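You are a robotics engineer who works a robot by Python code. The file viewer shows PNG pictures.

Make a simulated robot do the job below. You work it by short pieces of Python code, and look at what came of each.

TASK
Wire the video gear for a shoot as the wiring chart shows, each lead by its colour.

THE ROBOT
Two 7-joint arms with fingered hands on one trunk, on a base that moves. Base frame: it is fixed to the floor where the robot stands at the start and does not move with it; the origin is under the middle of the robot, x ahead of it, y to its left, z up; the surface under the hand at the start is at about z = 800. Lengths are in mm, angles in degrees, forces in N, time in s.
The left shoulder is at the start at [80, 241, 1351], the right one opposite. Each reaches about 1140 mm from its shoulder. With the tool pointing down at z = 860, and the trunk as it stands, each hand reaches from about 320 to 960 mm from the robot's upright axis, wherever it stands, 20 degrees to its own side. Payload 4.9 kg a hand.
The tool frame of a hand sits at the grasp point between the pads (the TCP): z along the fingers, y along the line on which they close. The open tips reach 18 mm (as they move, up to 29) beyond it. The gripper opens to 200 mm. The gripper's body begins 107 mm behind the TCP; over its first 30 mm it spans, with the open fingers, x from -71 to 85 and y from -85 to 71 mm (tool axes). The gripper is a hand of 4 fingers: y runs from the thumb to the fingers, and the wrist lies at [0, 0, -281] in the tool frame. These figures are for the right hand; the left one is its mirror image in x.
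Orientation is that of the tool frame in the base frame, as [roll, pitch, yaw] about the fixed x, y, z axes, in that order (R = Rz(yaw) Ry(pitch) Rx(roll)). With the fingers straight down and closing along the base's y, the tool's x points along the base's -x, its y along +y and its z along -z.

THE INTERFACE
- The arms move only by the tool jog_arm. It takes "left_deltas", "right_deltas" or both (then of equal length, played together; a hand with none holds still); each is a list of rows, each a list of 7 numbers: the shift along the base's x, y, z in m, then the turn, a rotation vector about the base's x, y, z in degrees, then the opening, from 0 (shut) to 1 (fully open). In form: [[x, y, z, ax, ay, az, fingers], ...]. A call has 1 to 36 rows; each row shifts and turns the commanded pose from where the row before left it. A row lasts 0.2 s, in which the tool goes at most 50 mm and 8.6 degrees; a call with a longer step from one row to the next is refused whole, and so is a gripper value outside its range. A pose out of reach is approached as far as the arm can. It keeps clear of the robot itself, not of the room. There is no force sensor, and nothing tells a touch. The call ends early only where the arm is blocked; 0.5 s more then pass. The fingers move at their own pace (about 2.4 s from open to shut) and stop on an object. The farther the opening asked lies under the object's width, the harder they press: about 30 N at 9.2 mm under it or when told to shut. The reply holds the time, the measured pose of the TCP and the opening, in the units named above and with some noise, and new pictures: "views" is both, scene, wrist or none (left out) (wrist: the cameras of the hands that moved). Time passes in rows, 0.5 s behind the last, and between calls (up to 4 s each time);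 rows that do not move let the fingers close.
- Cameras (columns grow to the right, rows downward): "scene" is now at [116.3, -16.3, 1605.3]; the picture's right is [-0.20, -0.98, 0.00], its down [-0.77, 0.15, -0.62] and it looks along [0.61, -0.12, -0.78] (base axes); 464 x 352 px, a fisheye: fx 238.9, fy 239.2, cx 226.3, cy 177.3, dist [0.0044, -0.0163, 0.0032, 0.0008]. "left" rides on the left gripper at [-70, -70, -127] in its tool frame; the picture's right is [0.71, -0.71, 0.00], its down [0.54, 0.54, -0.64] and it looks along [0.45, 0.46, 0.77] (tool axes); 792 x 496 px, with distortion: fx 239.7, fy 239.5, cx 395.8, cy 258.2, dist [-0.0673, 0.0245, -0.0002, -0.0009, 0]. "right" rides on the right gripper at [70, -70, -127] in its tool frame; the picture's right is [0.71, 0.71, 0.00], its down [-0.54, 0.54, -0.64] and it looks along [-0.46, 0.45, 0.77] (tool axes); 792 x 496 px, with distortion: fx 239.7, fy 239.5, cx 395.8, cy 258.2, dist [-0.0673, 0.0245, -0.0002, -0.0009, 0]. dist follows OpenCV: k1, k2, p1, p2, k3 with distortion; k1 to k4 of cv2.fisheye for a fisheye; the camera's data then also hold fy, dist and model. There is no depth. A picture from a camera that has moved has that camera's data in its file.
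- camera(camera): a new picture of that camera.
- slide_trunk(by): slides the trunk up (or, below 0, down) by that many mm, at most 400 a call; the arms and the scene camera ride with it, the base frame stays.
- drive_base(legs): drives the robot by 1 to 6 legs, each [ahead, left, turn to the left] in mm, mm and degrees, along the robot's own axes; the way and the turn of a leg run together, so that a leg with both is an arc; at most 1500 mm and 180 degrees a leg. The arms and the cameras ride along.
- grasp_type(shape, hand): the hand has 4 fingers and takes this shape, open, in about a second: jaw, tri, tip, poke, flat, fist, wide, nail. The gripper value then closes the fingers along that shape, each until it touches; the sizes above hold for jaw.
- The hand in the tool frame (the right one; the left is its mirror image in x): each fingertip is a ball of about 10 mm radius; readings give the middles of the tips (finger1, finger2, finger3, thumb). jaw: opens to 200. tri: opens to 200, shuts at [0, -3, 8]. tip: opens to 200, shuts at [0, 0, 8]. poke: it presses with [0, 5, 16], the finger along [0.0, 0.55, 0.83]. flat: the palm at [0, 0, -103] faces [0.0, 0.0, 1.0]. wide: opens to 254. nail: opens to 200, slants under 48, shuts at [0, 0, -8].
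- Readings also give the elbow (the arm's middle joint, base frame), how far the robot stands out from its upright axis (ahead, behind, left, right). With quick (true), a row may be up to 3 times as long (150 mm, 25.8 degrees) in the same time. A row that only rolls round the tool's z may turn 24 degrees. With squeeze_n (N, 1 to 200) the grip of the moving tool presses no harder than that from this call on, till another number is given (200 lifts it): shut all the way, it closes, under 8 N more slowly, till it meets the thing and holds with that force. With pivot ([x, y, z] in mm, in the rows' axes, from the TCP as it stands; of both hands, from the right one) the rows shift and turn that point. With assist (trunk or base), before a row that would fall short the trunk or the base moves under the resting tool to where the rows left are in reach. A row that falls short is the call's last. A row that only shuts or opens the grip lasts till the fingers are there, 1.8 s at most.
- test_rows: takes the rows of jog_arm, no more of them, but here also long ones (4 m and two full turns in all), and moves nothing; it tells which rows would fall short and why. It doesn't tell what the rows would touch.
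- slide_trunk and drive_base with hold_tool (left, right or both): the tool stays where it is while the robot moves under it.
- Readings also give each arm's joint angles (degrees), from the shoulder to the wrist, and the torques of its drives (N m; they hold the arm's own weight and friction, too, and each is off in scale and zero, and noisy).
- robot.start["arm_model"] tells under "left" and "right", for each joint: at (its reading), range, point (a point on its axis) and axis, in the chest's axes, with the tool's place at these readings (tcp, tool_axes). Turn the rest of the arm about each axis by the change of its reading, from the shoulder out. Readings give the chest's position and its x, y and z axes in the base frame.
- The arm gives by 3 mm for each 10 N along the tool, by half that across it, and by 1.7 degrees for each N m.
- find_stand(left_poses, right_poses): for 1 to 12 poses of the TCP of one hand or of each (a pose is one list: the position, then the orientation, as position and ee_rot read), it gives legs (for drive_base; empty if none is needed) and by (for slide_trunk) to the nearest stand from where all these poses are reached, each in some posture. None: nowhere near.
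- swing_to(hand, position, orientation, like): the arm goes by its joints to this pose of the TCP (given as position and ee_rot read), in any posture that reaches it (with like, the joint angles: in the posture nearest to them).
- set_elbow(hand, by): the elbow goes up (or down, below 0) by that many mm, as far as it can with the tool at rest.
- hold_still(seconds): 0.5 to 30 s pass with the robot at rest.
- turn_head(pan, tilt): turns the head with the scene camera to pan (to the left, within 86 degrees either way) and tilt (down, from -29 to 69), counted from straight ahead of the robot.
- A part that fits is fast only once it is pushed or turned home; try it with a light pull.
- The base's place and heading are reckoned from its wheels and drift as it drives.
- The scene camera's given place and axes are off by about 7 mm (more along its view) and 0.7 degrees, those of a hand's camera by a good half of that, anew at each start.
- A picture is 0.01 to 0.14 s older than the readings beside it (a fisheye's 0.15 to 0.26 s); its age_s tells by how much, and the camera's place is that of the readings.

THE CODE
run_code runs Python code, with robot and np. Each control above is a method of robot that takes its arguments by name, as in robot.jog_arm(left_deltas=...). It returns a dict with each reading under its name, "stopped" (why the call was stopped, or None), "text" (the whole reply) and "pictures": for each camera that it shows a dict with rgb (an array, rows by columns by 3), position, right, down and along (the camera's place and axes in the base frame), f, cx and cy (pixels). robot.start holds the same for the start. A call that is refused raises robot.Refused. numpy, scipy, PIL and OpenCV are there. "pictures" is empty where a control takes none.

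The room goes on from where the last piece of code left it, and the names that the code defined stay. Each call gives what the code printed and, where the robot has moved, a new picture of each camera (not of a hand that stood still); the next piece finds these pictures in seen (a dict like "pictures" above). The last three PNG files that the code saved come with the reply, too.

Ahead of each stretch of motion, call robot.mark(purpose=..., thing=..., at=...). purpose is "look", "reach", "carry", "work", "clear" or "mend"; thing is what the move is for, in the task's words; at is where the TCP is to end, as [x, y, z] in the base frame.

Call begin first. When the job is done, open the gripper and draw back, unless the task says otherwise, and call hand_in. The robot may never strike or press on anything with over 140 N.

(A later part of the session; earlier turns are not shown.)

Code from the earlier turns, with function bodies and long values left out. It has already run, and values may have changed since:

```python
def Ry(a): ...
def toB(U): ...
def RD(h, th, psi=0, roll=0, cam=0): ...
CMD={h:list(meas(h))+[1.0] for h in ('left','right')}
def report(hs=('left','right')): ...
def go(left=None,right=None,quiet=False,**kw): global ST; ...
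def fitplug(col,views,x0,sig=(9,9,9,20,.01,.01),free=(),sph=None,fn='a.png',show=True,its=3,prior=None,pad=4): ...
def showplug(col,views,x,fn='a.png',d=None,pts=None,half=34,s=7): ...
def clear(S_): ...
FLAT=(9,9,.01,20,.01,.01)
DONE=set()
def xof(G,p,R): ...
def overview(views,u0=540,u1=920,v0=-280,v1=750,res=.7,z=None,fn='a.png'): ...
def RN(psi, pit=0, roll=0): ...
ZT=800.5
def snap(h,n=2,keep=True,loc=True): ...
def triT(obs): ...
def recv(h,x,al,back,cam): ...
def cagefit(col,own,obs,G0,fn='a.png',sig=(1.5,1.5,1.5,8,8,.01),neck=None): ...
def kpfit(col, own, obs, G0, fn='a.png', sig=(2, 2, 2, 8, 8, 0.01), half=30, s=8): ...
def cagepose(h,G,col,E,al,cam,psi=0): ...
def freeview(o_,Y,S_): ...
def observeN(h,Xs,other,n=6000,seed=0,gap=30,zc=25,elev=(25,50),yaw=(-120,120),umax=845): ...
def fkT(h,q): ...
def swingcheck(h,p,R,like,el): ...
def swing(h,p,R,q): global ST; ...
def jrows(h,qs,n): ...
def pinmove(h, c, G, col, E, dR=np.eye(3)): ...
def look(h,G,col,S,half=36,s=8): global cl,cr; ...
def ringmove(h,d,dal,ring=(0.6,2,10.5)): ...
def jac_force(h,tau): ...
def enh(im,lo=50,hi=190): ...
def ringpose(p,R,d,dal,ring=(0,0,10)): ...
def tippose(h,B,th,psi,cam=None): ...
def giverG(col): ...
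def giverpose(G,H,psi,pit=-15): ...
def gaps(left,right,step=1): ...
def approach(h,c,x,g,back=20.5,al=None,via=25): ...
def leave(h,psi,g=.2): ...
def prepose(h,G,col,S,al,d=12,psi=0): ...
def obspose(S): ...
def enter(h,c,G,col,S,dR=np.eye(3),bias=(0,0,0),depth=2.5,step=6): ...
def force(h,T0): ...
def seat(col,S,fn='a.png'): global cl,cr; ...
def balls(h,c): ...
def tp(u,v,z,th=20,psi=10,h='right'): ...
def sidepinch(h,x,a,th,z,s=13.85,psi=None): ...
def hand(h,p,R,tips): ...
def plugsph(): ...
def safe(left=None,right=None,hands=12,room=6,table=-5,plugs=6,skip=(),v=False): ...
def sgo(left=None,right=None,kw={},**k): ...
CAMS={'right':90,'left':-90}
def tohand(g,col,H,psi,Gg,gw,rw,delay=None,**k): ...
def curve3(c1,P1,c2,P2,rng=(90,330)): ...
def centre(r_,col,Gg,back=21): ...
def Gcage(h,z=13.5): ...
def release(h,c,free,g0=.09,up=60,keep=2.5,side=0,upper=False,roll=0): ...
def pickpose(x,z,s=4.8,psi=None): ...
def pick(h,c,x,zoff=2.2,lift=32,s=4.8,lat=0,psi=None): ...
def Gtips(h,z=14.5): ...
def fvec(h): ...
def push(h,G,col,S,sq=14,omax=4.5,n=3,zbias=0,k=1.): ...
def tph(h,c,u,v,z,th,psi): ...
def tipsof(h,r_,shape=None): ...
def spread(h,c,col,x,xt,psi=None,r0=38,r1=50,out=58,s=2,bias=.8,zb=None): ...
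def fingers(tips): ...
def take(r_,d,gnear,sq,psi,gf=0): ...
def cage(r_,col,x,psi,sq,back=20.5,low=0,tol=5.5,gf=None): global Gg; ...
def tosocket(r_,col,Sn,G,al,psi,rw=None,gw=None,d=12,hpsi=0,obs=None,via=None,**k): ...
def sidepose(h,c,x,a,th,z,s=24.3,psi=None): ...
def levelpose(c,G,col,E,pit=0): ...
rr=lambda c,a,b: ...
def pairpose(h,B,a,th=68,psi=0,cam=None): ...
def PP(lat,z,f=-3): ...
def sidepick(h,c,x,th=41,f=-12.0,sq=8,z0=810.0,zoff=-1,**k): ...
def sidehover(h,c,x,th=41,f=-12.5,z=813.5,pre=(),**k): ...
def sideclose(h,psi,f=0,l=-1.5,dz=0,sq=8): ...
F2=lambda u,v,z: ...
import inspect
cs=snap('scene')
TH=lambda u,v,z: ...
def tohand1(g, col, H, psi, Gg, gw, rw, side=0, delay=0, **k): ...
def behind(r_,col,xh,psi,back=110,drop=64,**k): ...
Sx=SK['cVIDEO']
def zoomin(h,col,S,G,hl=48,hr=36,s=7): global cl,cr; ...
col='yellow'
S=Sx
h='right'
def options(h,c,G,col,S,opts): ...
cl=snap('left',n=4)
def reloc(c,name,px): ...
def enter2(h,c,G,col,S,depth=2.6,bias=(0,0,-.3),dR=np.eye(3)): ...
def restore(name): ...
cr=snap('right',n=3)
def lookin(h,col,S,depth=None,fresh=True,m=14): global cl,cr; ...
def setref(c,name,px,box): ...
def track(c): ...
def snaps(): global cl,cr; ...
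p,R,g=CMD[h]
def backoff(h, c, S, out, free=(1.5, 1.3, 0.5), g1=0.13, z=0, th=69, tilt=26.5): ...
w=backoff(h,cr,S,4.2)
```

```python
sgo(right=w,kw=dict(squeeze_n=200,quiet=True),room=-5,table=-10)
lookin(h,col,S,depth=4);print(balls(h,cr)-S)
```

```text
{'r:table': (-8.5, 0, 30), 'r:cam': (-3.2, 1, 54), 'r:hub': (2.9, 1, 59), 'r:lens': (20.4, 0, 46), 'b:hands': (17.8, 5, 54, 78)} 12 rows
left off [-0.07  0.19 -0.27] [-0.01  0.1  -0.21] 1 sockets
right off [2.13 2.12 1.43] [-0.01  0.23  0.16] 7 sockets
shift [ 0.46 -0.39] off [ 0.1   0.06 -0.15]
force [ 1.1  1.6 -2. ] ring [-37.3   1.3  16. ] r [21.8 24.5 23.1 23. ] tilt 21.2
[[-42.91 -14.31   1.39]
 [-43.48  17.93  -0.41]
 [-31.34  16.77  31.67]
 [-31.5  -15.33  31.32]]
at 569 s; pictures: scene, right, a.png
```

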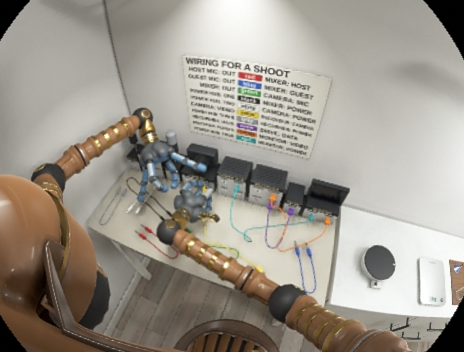

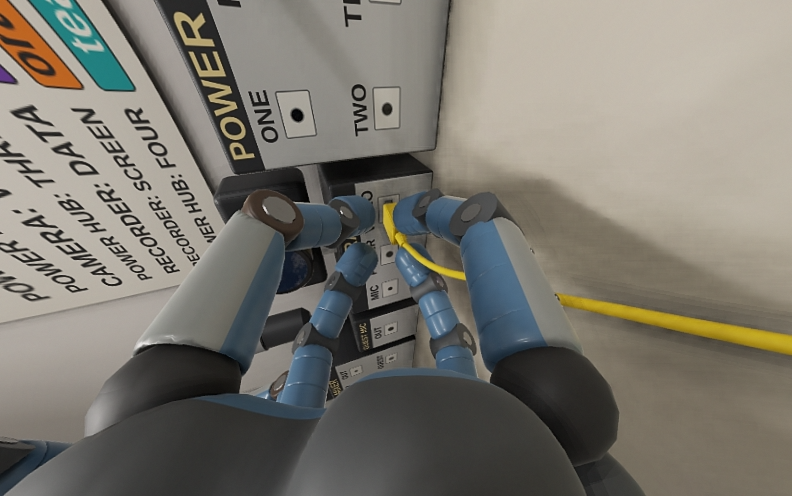

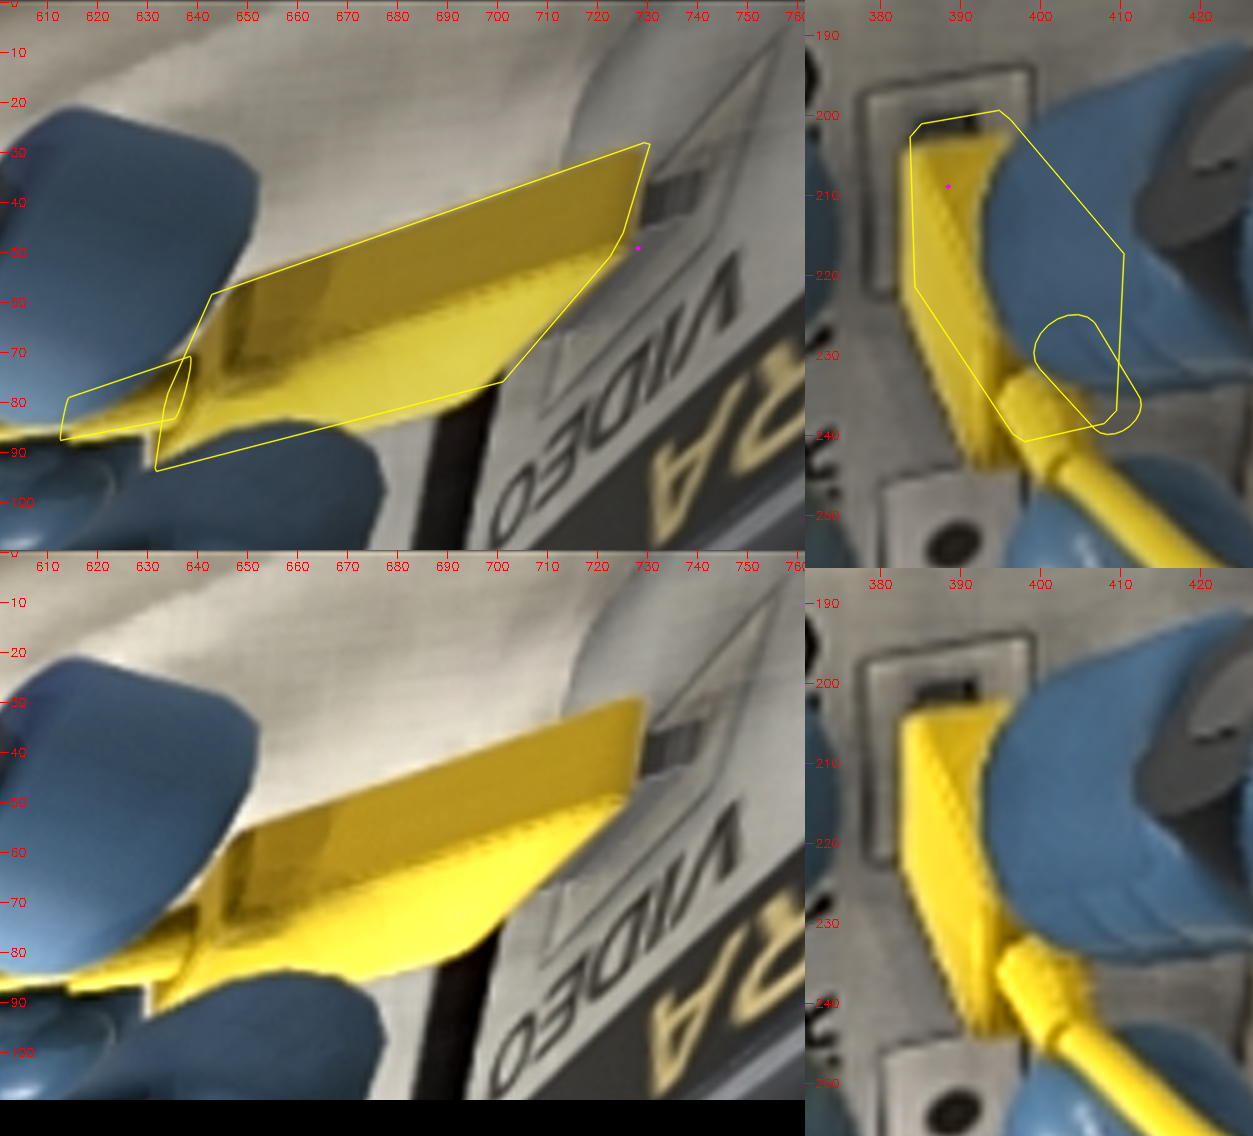

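```python
p,R,g=CMD[h]
go(right=[(p+[4,-.2,-.3],R,None,2.5),(p+[9,-2.2,-1.6],R,None,2),(p+[14,-3.6,-2.4],R,None,2)],quiet=True)
lookin(h,col,S);print(balls(h,cr)-S)
```

```text
left off [-0.6   0.43 -0.03] [ 0.    0.12 -0.21] 1 sockets
right off [-4.36  5.64 -2.08] [-0.05  0.59  0.65] 7 sockets
shift [ 2.63 -1.13] off [-0.59  0.99  0.3 ]
force [-15.8   3.6  -1.8] ring [-29.8   1.3   9.9] r [21.8 25.1 23.1 23. ] tilt 21.6
[[-35.39 -14.38  -4.53]
 [-36.15  18.21  -6.91]
 [-23.89  16.82  25.66]
 [-23.77 -15.29  25.33]]
at 571 s; pictures: scene, right, a.png
```

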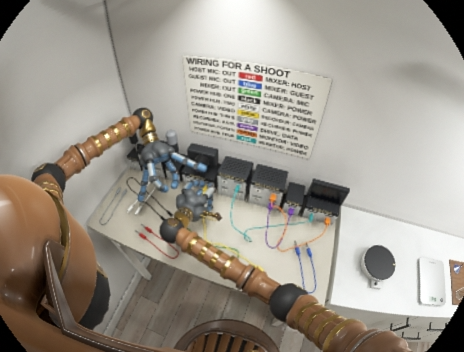

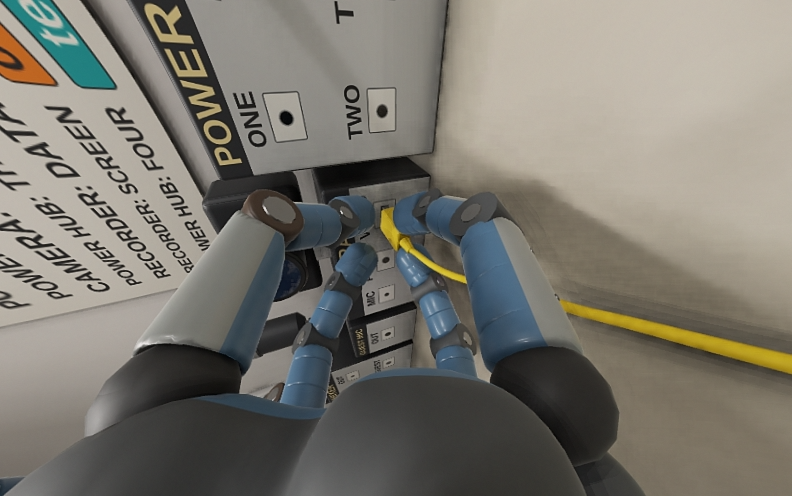

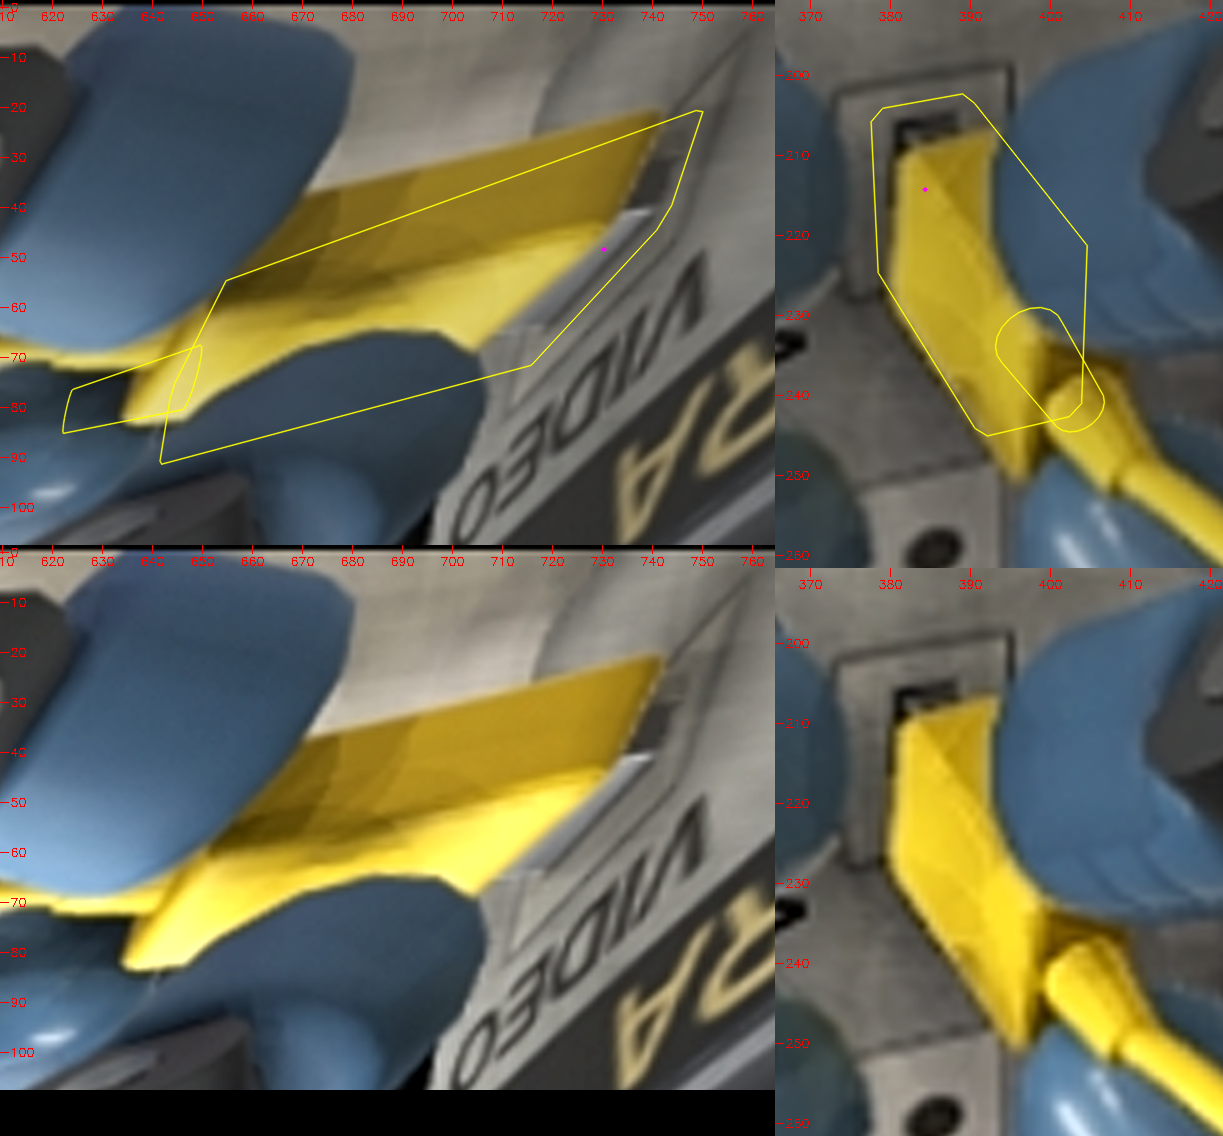

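```python
p,R,g=CMD[h]
go(right=[(p+[-.5,-2.2,6.5],R,None,1.8),(p+[2,-4,7.5],R,None,1.6)],quiet=True)
lookin(h,col,S);print(balls(h,cr)-S)
```

```text
left off [-0.22  0.19 -0.13] [ 0.01  0.12 -0.22] 1 sockets
right off [-5.17  5.37 -1.82] [-0.22  0.91  0.57] 6 sockets
shift [ 1.33 -0.71] off [-0.13  0.39  0.06]
force [-11.3   4.3  -8.9] ring [-28.7  -3.2  17.4] r [21.8 25.1 23.1 23. ] tilt 21.9
[[-34.31 -18.71   3.26]
 [-35.31  12.74  -0.16]
 [-22.6   12.57  33.3 ]
 [-22.53 -19.54  33.06]]
at 573 s; pictures: scene, right, a.png
```

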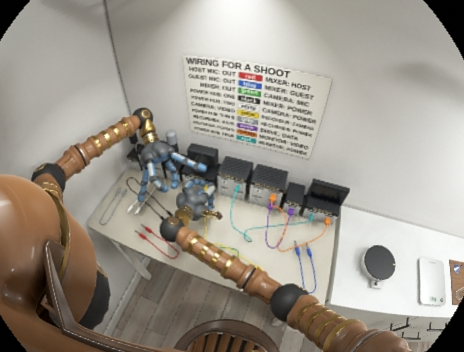

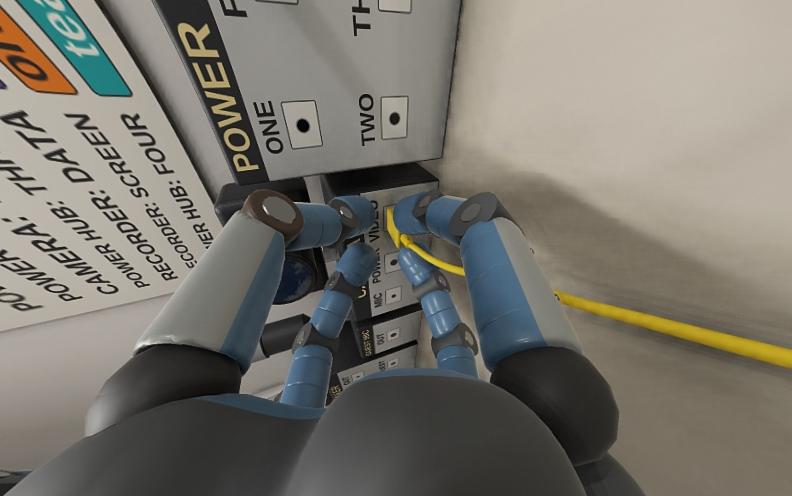

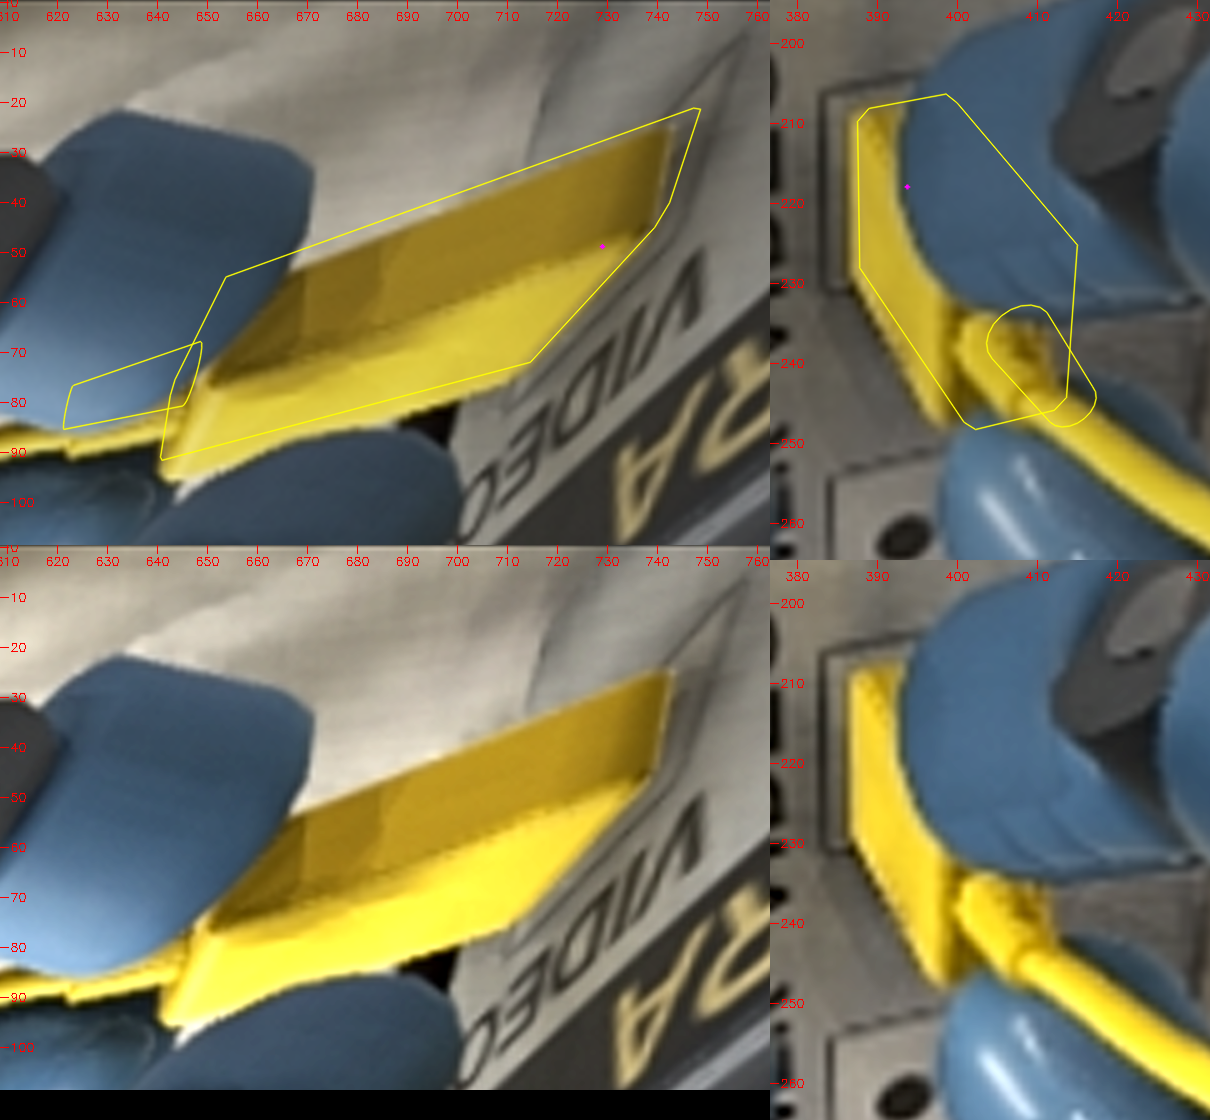

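```python
p,R,g=CMD[h]
go(right=[(p+[3,-.2,-2.2],R,None,1.4)],quiet=True)
lookin(h,col,S);print(balls(h,cr)-S)
```

```text
left off [-0.67  0.51 -0.12] [ 0.01  0.12 -0.21] 1 sockets
right off [-7.75  5.53 -2.82] [-0.23  1.06  0.83] 7 sockets
shift [ 2.9  -1.15] off [-0.69  1.11  0.33]
force [-18.4   2.2  -8.2] ring [-28.3  -3.3  14.9] r [21.8 22.9 23.1 23. ] tilt 22.1
[[-33.86 -18.74   0.06]
 [-34.92  12.43  -0.5 ]
 [-22.22  12.59  30.06]
 [-22.   -19.52  29.83]]
at 574 s; pictures: scene, right, a.png
```

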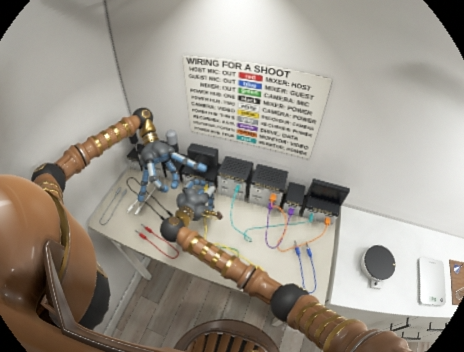

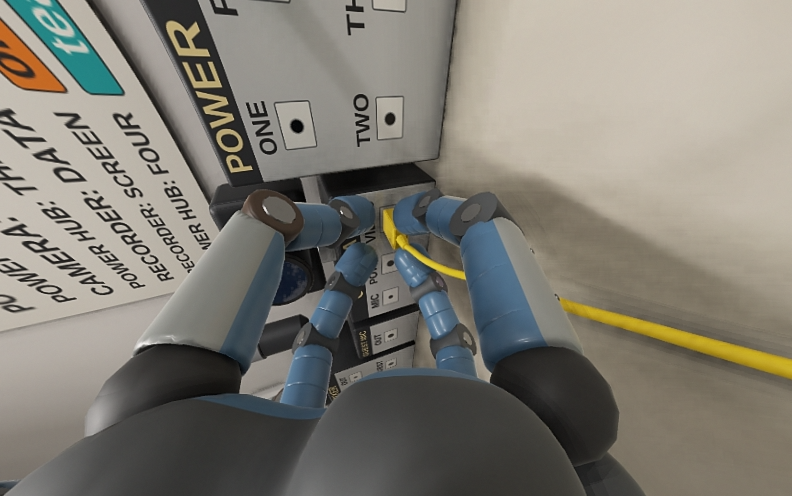

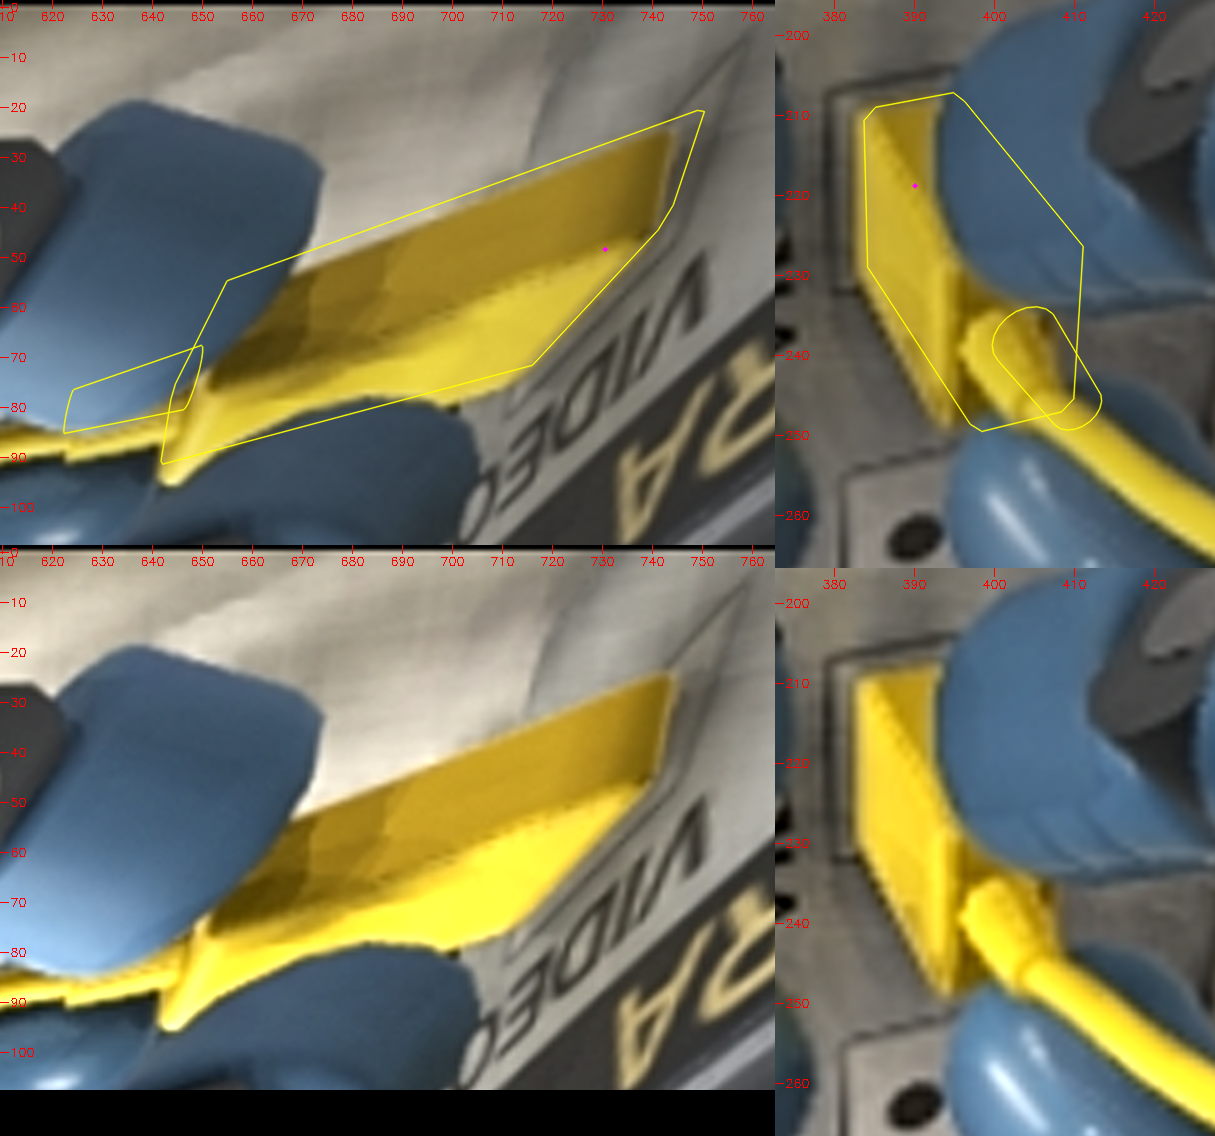

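```python
p,R,g=CMD[h]
go(right=[(p+[-.5,1,-4],R,None,1.5)],quiet=True)
lookin(h,col,S);print(balls(h,cr)-S)
```

```text
left off [-0.33  0.16 -0.24] [ 0.01  0.12 -0.22] 1 sockets
right off [-7.35  5.74 -1.9 ] [-0.25  0.97  0.8 ] 6 sockets
shift [ 2.   -1.15] off [-0.32  0.65  0.24]
force [-17.9   2.6  -8.3] ring [-28.3  -2.2  12.4] r [21.8 21.  23.1 23. ] tilt 22.0
[[-33.95 -17.54  -3.01]
 [-34.79  13.22  -1.22]
 [-22.34  13.8   27.  ]
 [-22.14 -18.31  26.78]]
at 575 s; pictures: scene, right, a.png
```

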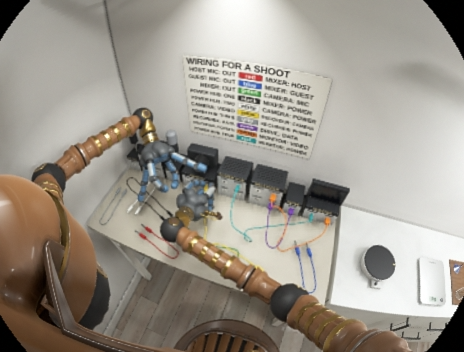

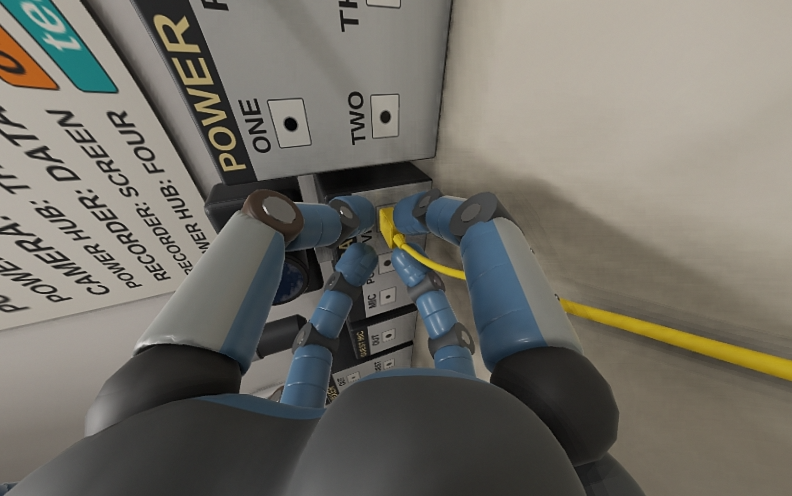

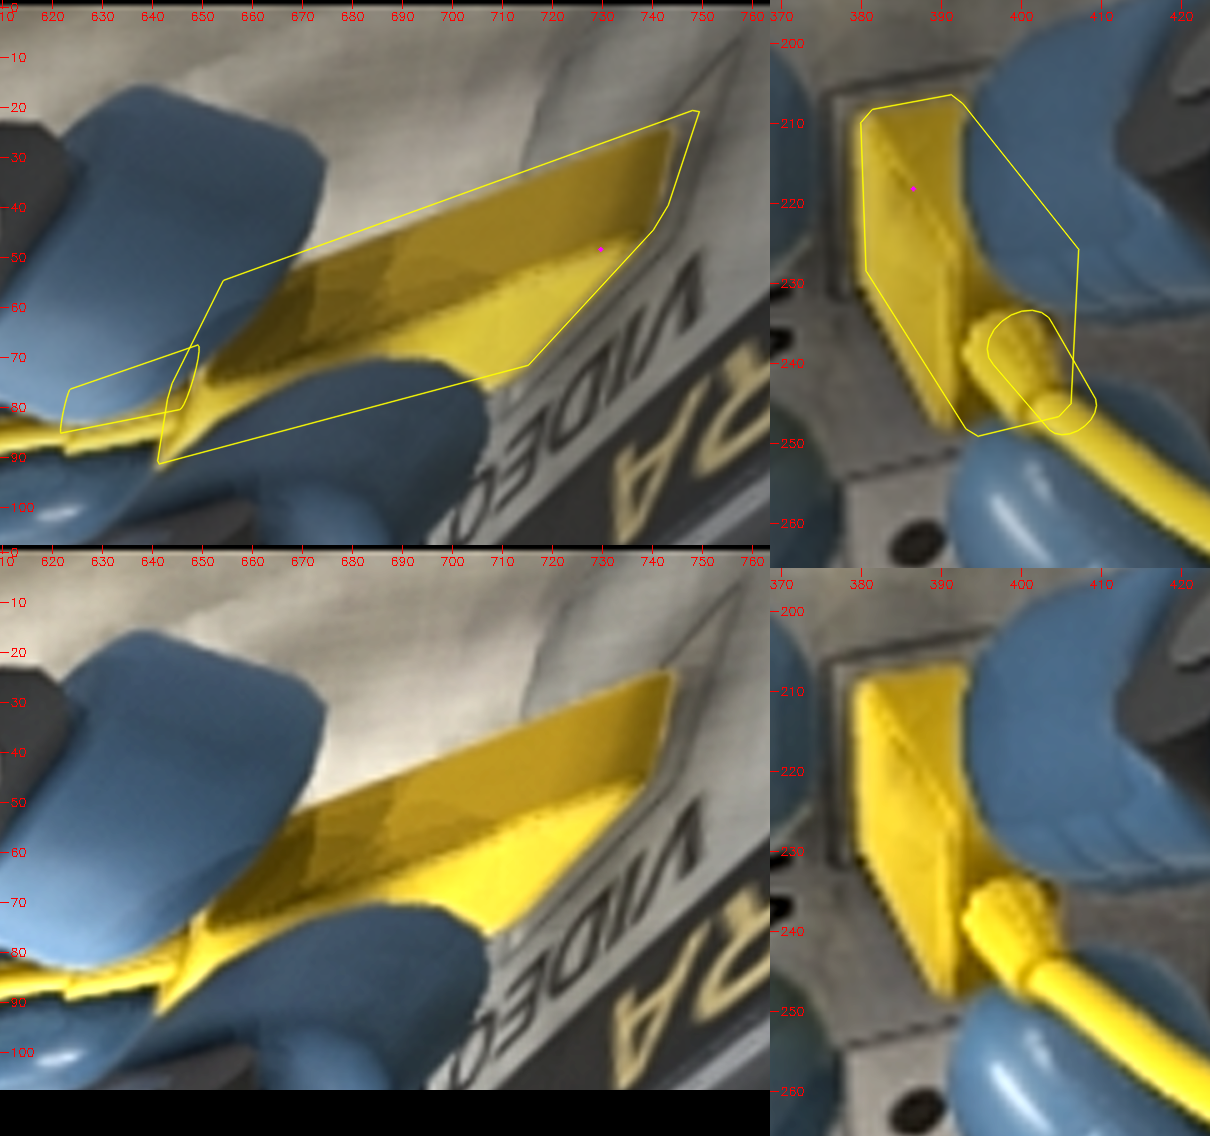

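```python
p,R,g=CMD[h]
w=[(p+[-6,2.5,.5],R,None,5),(p+[-12,5.5,1],R,None,6),(p+[-26,7,3],R,.2,13),(*ringpose(p,R,[-50,5,26],4),.24,20,6),(*ringpose(p,R,[-80,-12,90],8),.28,30,7),((765,190,1015),RD('right',62,14,0,90),.3,30,7)]
robot.mark(purpose='clear',thing='yellow plug in CAMERA VIDEO',at=toB(w[-1][0]).tolist())
sgo(right=w,kw=dict(quiet=True,squeeze_n=200));DONE.add('cVIDEO');EXCL=set();seat('yellow',Sx)
cs=snap('scene');overview([cl,cr,cs],u0=540,u1=920,v0=-200,v1=470,res=.5,fn='b.png');report();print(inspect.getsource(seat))
```

```text
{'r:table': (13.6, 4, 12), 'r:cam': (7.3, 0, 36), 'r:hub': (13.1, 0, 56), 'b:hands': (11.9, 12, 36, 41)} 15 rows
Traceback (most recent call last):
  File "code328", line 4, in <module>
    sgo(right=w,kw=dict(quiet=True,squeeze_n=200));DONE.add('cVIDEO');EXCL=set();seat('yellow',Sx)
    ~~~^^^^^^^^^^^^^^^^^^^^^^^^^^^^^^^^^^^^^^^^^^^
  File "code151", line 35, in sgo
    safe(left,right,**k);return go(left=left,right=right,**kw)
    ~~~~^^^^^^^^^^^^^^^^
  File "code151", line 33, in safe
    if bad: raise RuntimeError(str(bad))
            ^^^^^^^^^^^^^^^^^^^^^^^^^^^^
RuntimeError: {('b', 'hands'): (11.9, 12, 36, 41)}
at 575 s; pictures: scene
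```

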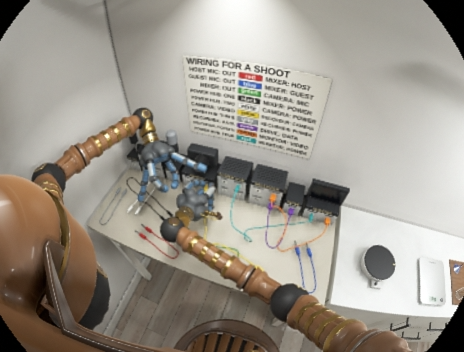

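```python
w=w[:5]+[((770,150,1015),RD('right',62,12,0,90),.3,34,7),((790,-60,1010),RD('right',64,8,0,90),.4,38)]
pl=CMD['left'][0];wl=[(None,None,None)]*2+[(pl+[0,40,45],RN(-68,18,-30),.2,18),((735,400,1075),RN(-85,0,0),.2,22,7)]
robot.mark(purpose='clear',thing='yellow plug in CAMERA VIDEO',at=toB(w[-1][0]).tolist())
sgo(left=wl,right=w,kw=dict(quiet=True,squeeze_n=200));DONE.add('cVIDEO');EXCL=set();seat('yellow',Sx)
cs=snap('scene');overview([cl,cr,cs],u0=540,u1=920,v0=-200,v1=470,res=.5,fn='b.png');report();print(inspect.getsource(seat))
```

```text
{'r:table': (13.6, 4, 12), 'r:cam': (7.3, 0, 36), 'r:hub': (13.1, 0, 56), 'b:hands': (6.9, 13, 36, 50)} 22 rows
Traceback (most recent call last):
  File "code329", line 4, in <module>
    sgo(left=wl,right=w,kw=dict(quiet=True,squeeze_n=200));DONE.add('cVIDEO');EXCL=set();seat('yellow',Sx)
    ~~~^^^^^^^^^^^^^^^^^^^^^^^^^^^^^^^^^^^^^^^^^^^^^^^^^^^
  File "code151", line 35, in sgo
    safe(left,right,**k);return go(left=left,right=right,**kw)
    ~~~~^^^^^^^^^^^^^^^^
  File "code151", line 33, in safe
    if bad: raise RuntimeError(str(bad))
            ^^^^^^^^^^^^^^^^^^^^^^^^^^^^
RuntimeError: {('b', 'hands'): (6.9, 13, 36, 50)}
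at 575 s; pictures: scene
```

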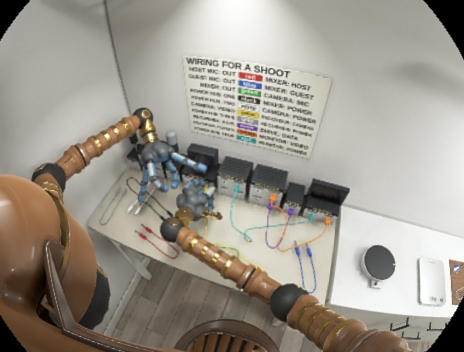

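```python
wl=[(None,None,None)]*2+[(pl+[0,55,50],RN(-68,22,-34),.2,22),((735,450,1105),RN(-85,5,-5),.2,26,7)]
sgo(left=wl,right=w,kw=dict(quiet=True,squeeze_n=200));DONE.add('cVIDEO');EXCL=set();seat('yellow',Sx)
cs=snap('scene'); overview([cl,cr,cs],u0=540,u1=920,v0=-200,v1=470,res=.5,fn='b.png'); report()
```

```text
{'r:table': (13.6, 4, 12), 'r:cam': (7.3, 0, 36), 'r:hub': (13.1, 0, 56)} 22 rows
no sockets
left off [ 0.48 -1.02  0.  ] [ 0.07 -0.18 -0.38] 0 sockets
right off [ 2.25  0.83 -0.69] [ 0.06  0.26 -0.01] 3 sockets
left pos [ 735.23  449.47 1105.1 ] err [ 0.23 -0.53  0.1 ] rot [ 0.12 -0.19 -0.38] gap 39.3 q [  84.3   89.5  -85.   116.4   98.5  -95.5 -142.4] el [ 383.33  658.52 1349.7 ]
right pos [ 791.76  -58.97 1010.6 ] err [1.76 1.03 0.6 ] rot [ 0.01  0.24 -0.04] gap 78.6 q [   1.7  -13.5  -31.8  140.8  -23.9  -66.5 -122.1] el [ 225.43 -237.43  906.9 ]
at 580 s; pictures: scene, right, left, a.png, b.png
```

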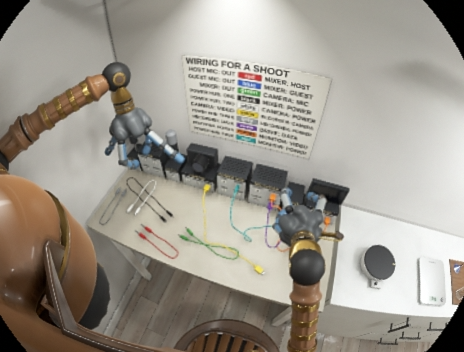

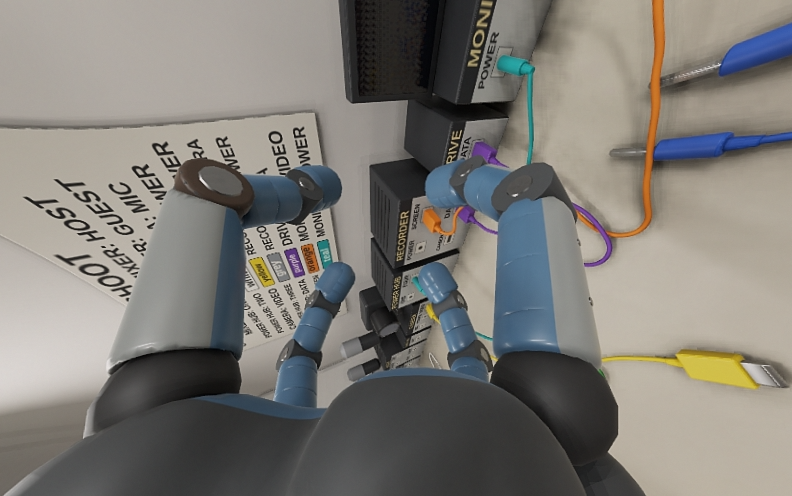

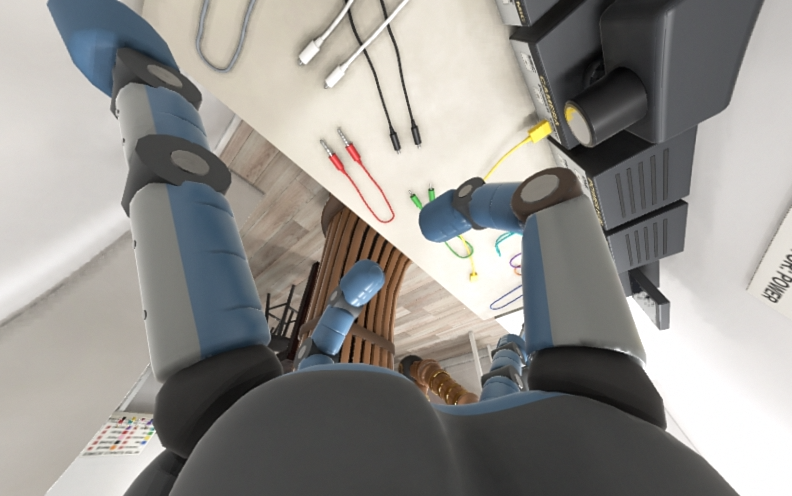

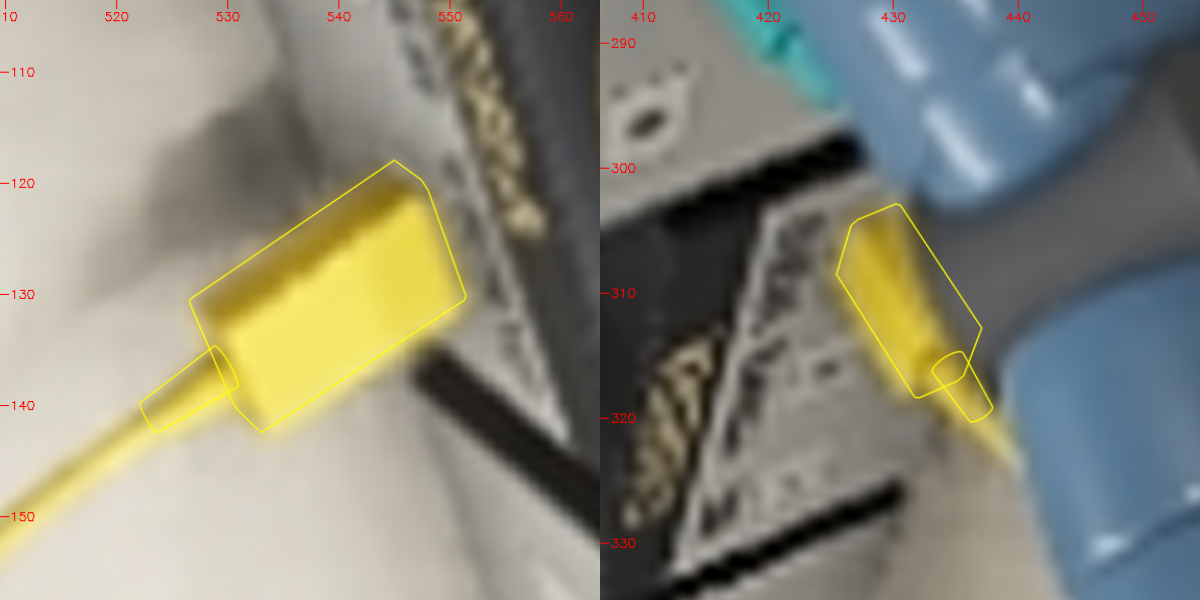

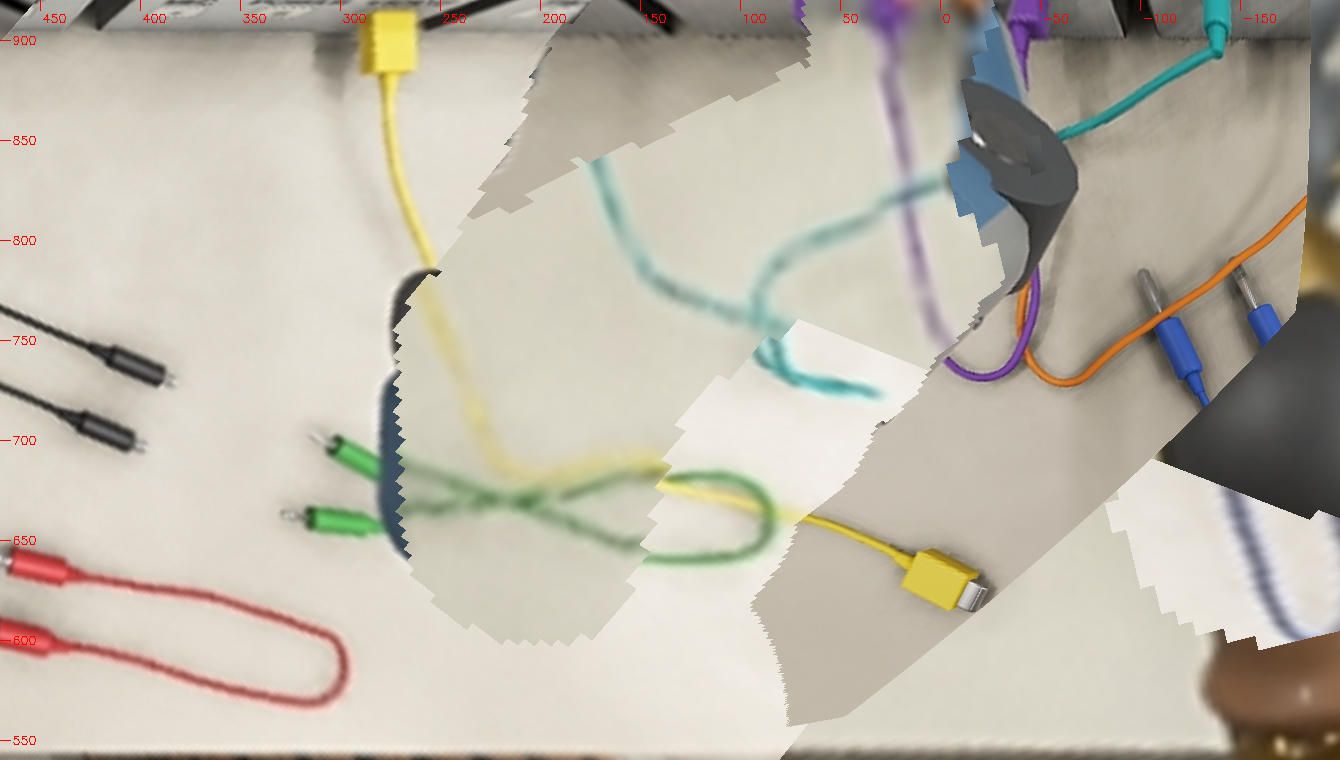

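```python
xb=fitplug('yellow',[cr],[630,0,ZT+5.25,-115,0,0],sig=FLAT,show=False);print(xb)
pk,Rk=pickpose(xb,838)
wr=[((800,-170,1005),RD('right',66,6,0,90),.4,28),((800,-235,1000),RD('right',68,4,0,90),.4,22)]
wl=[((690,300,1060),RN(-95),.2,40),((645,90,960),RN(-108),.17,42),(pk+[0,5,35],Rk,.16,32),(pk,Rk,.16,16)]
robot.mark(purpose='reach',thing='yellow plug',at=toB(pickpose(xb,802)[0]).tolist())
sgo(left=wl,right=wr,kw=dict(quiet=True),v=True);cl=snap('left')
xb=fitplug('yellow',[cl],xb,sig=FLAT,fn='a.png');print(xb)
```

```text
[ 631.79    0.76  805.75 -118.65   -0.     -0.  ]
{} 18 rows
left [  18.   89. -128.  120.   68.  -94. -139.    0.] [ 83.  93. -86. 139.  97. -58. -95.   0.]
right [  -1.  -21.  -28.  142.  -20.  -64. -138.    0.] [   3.  -15.   -1.  144.    3.  -54. -125.    0.]
no sockets
left off [-0.95 -0.73  0.41] [ 0.35  0.1  -0.  ] 0 sockets
[ 630.94   -1.23  805.75 -118.76   -0.     -0.  ]
at 585 s; pictures: scene, right, left, a.png
```

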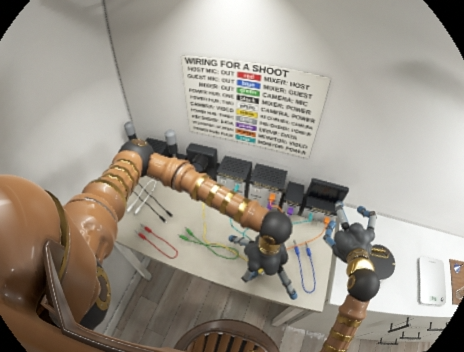

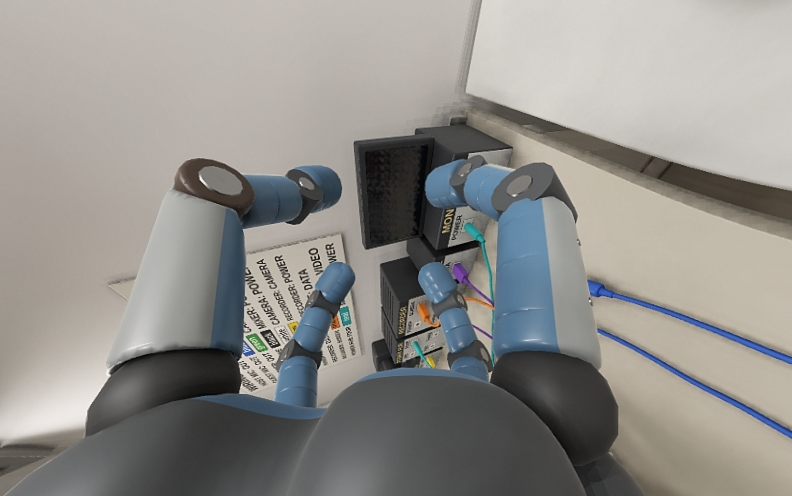

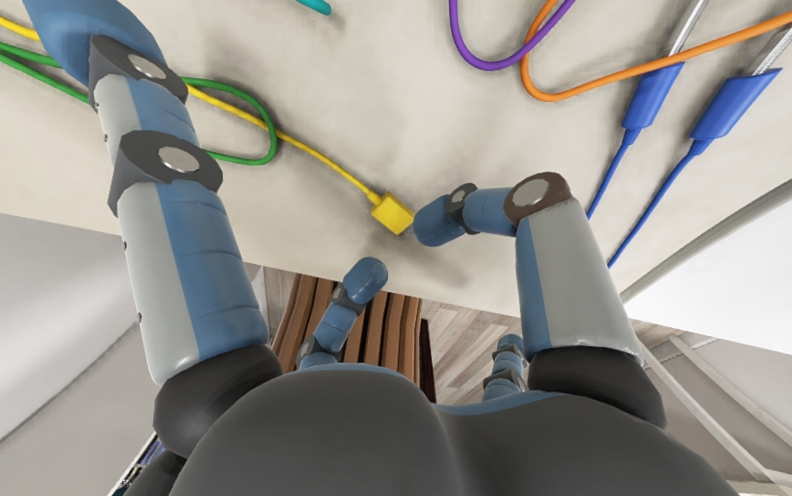

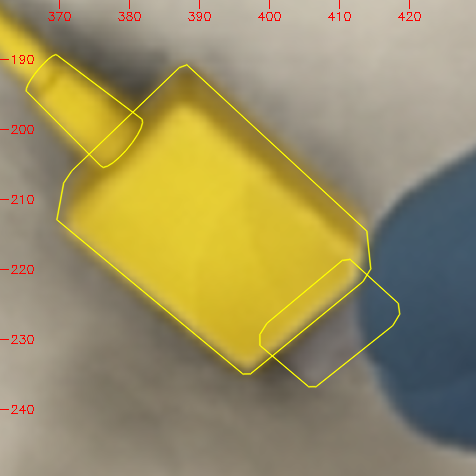

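```python
print(pick('left',cl,xb,zoff=1.6));cl=snap('left');Gg=giverG('yellow');showplug('yellow',[cl],xof(Gg,*cl['tcp']),'a.png',half=40,s=8);
```

```text
gap 17.1 [[-128.0, -0.1, 0.8], [0.1, 18.3, -8.1], [121.9, -0.8, 2.5], [0.5, -17.3, -7.7]]
15.600000000000001
no sockets
left off [-1.26  0.36  1.61] [ 0.19  0.06 -0.37] 0 sockets
at 589 s; pictures: scene, left, a.png
```

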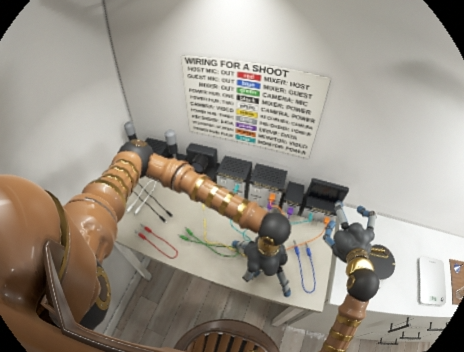

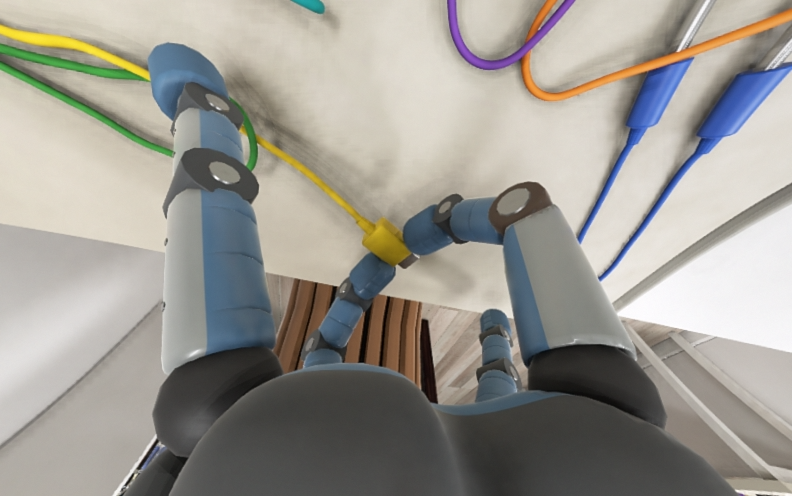

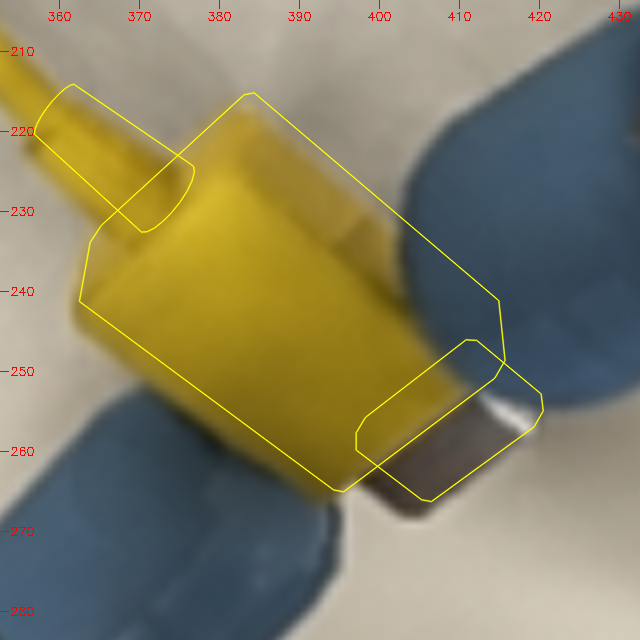

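```python
H=np.array([780,125,1010.]);psi=5;p=CMD['left'][0]
xh=tohand1('left','yellow',H,psi,Gg,[(p+[0,2,35],None,0,12),(p+[8,20,150],RN(-85),0,28),((715,70,1040),RN(-35,-8),0,26),((785,120,1058),RN(0,-10),0,24)],[((745,-130,965),RD('right',72,8,0,90),.4,28,5)],side=70,delay=12,hands=10)
showplug('yellow',[cl,cr],xh,'a.png',half=40,s=7);
```

```text
{'l:hub': (19.8, 24, 36), 'b:hands': (17.9, 24, 0, 44)} 25 rows
left off [-0.43  0.57  0.21] [-0.19  0.47 -0.16] 4 sockets
right off [2.72 2.2  0.46] [ 0.09 -0.18 -0.09] 7 sockets
16.5
at 597 s; pictures: scene, right, left, a.png
```

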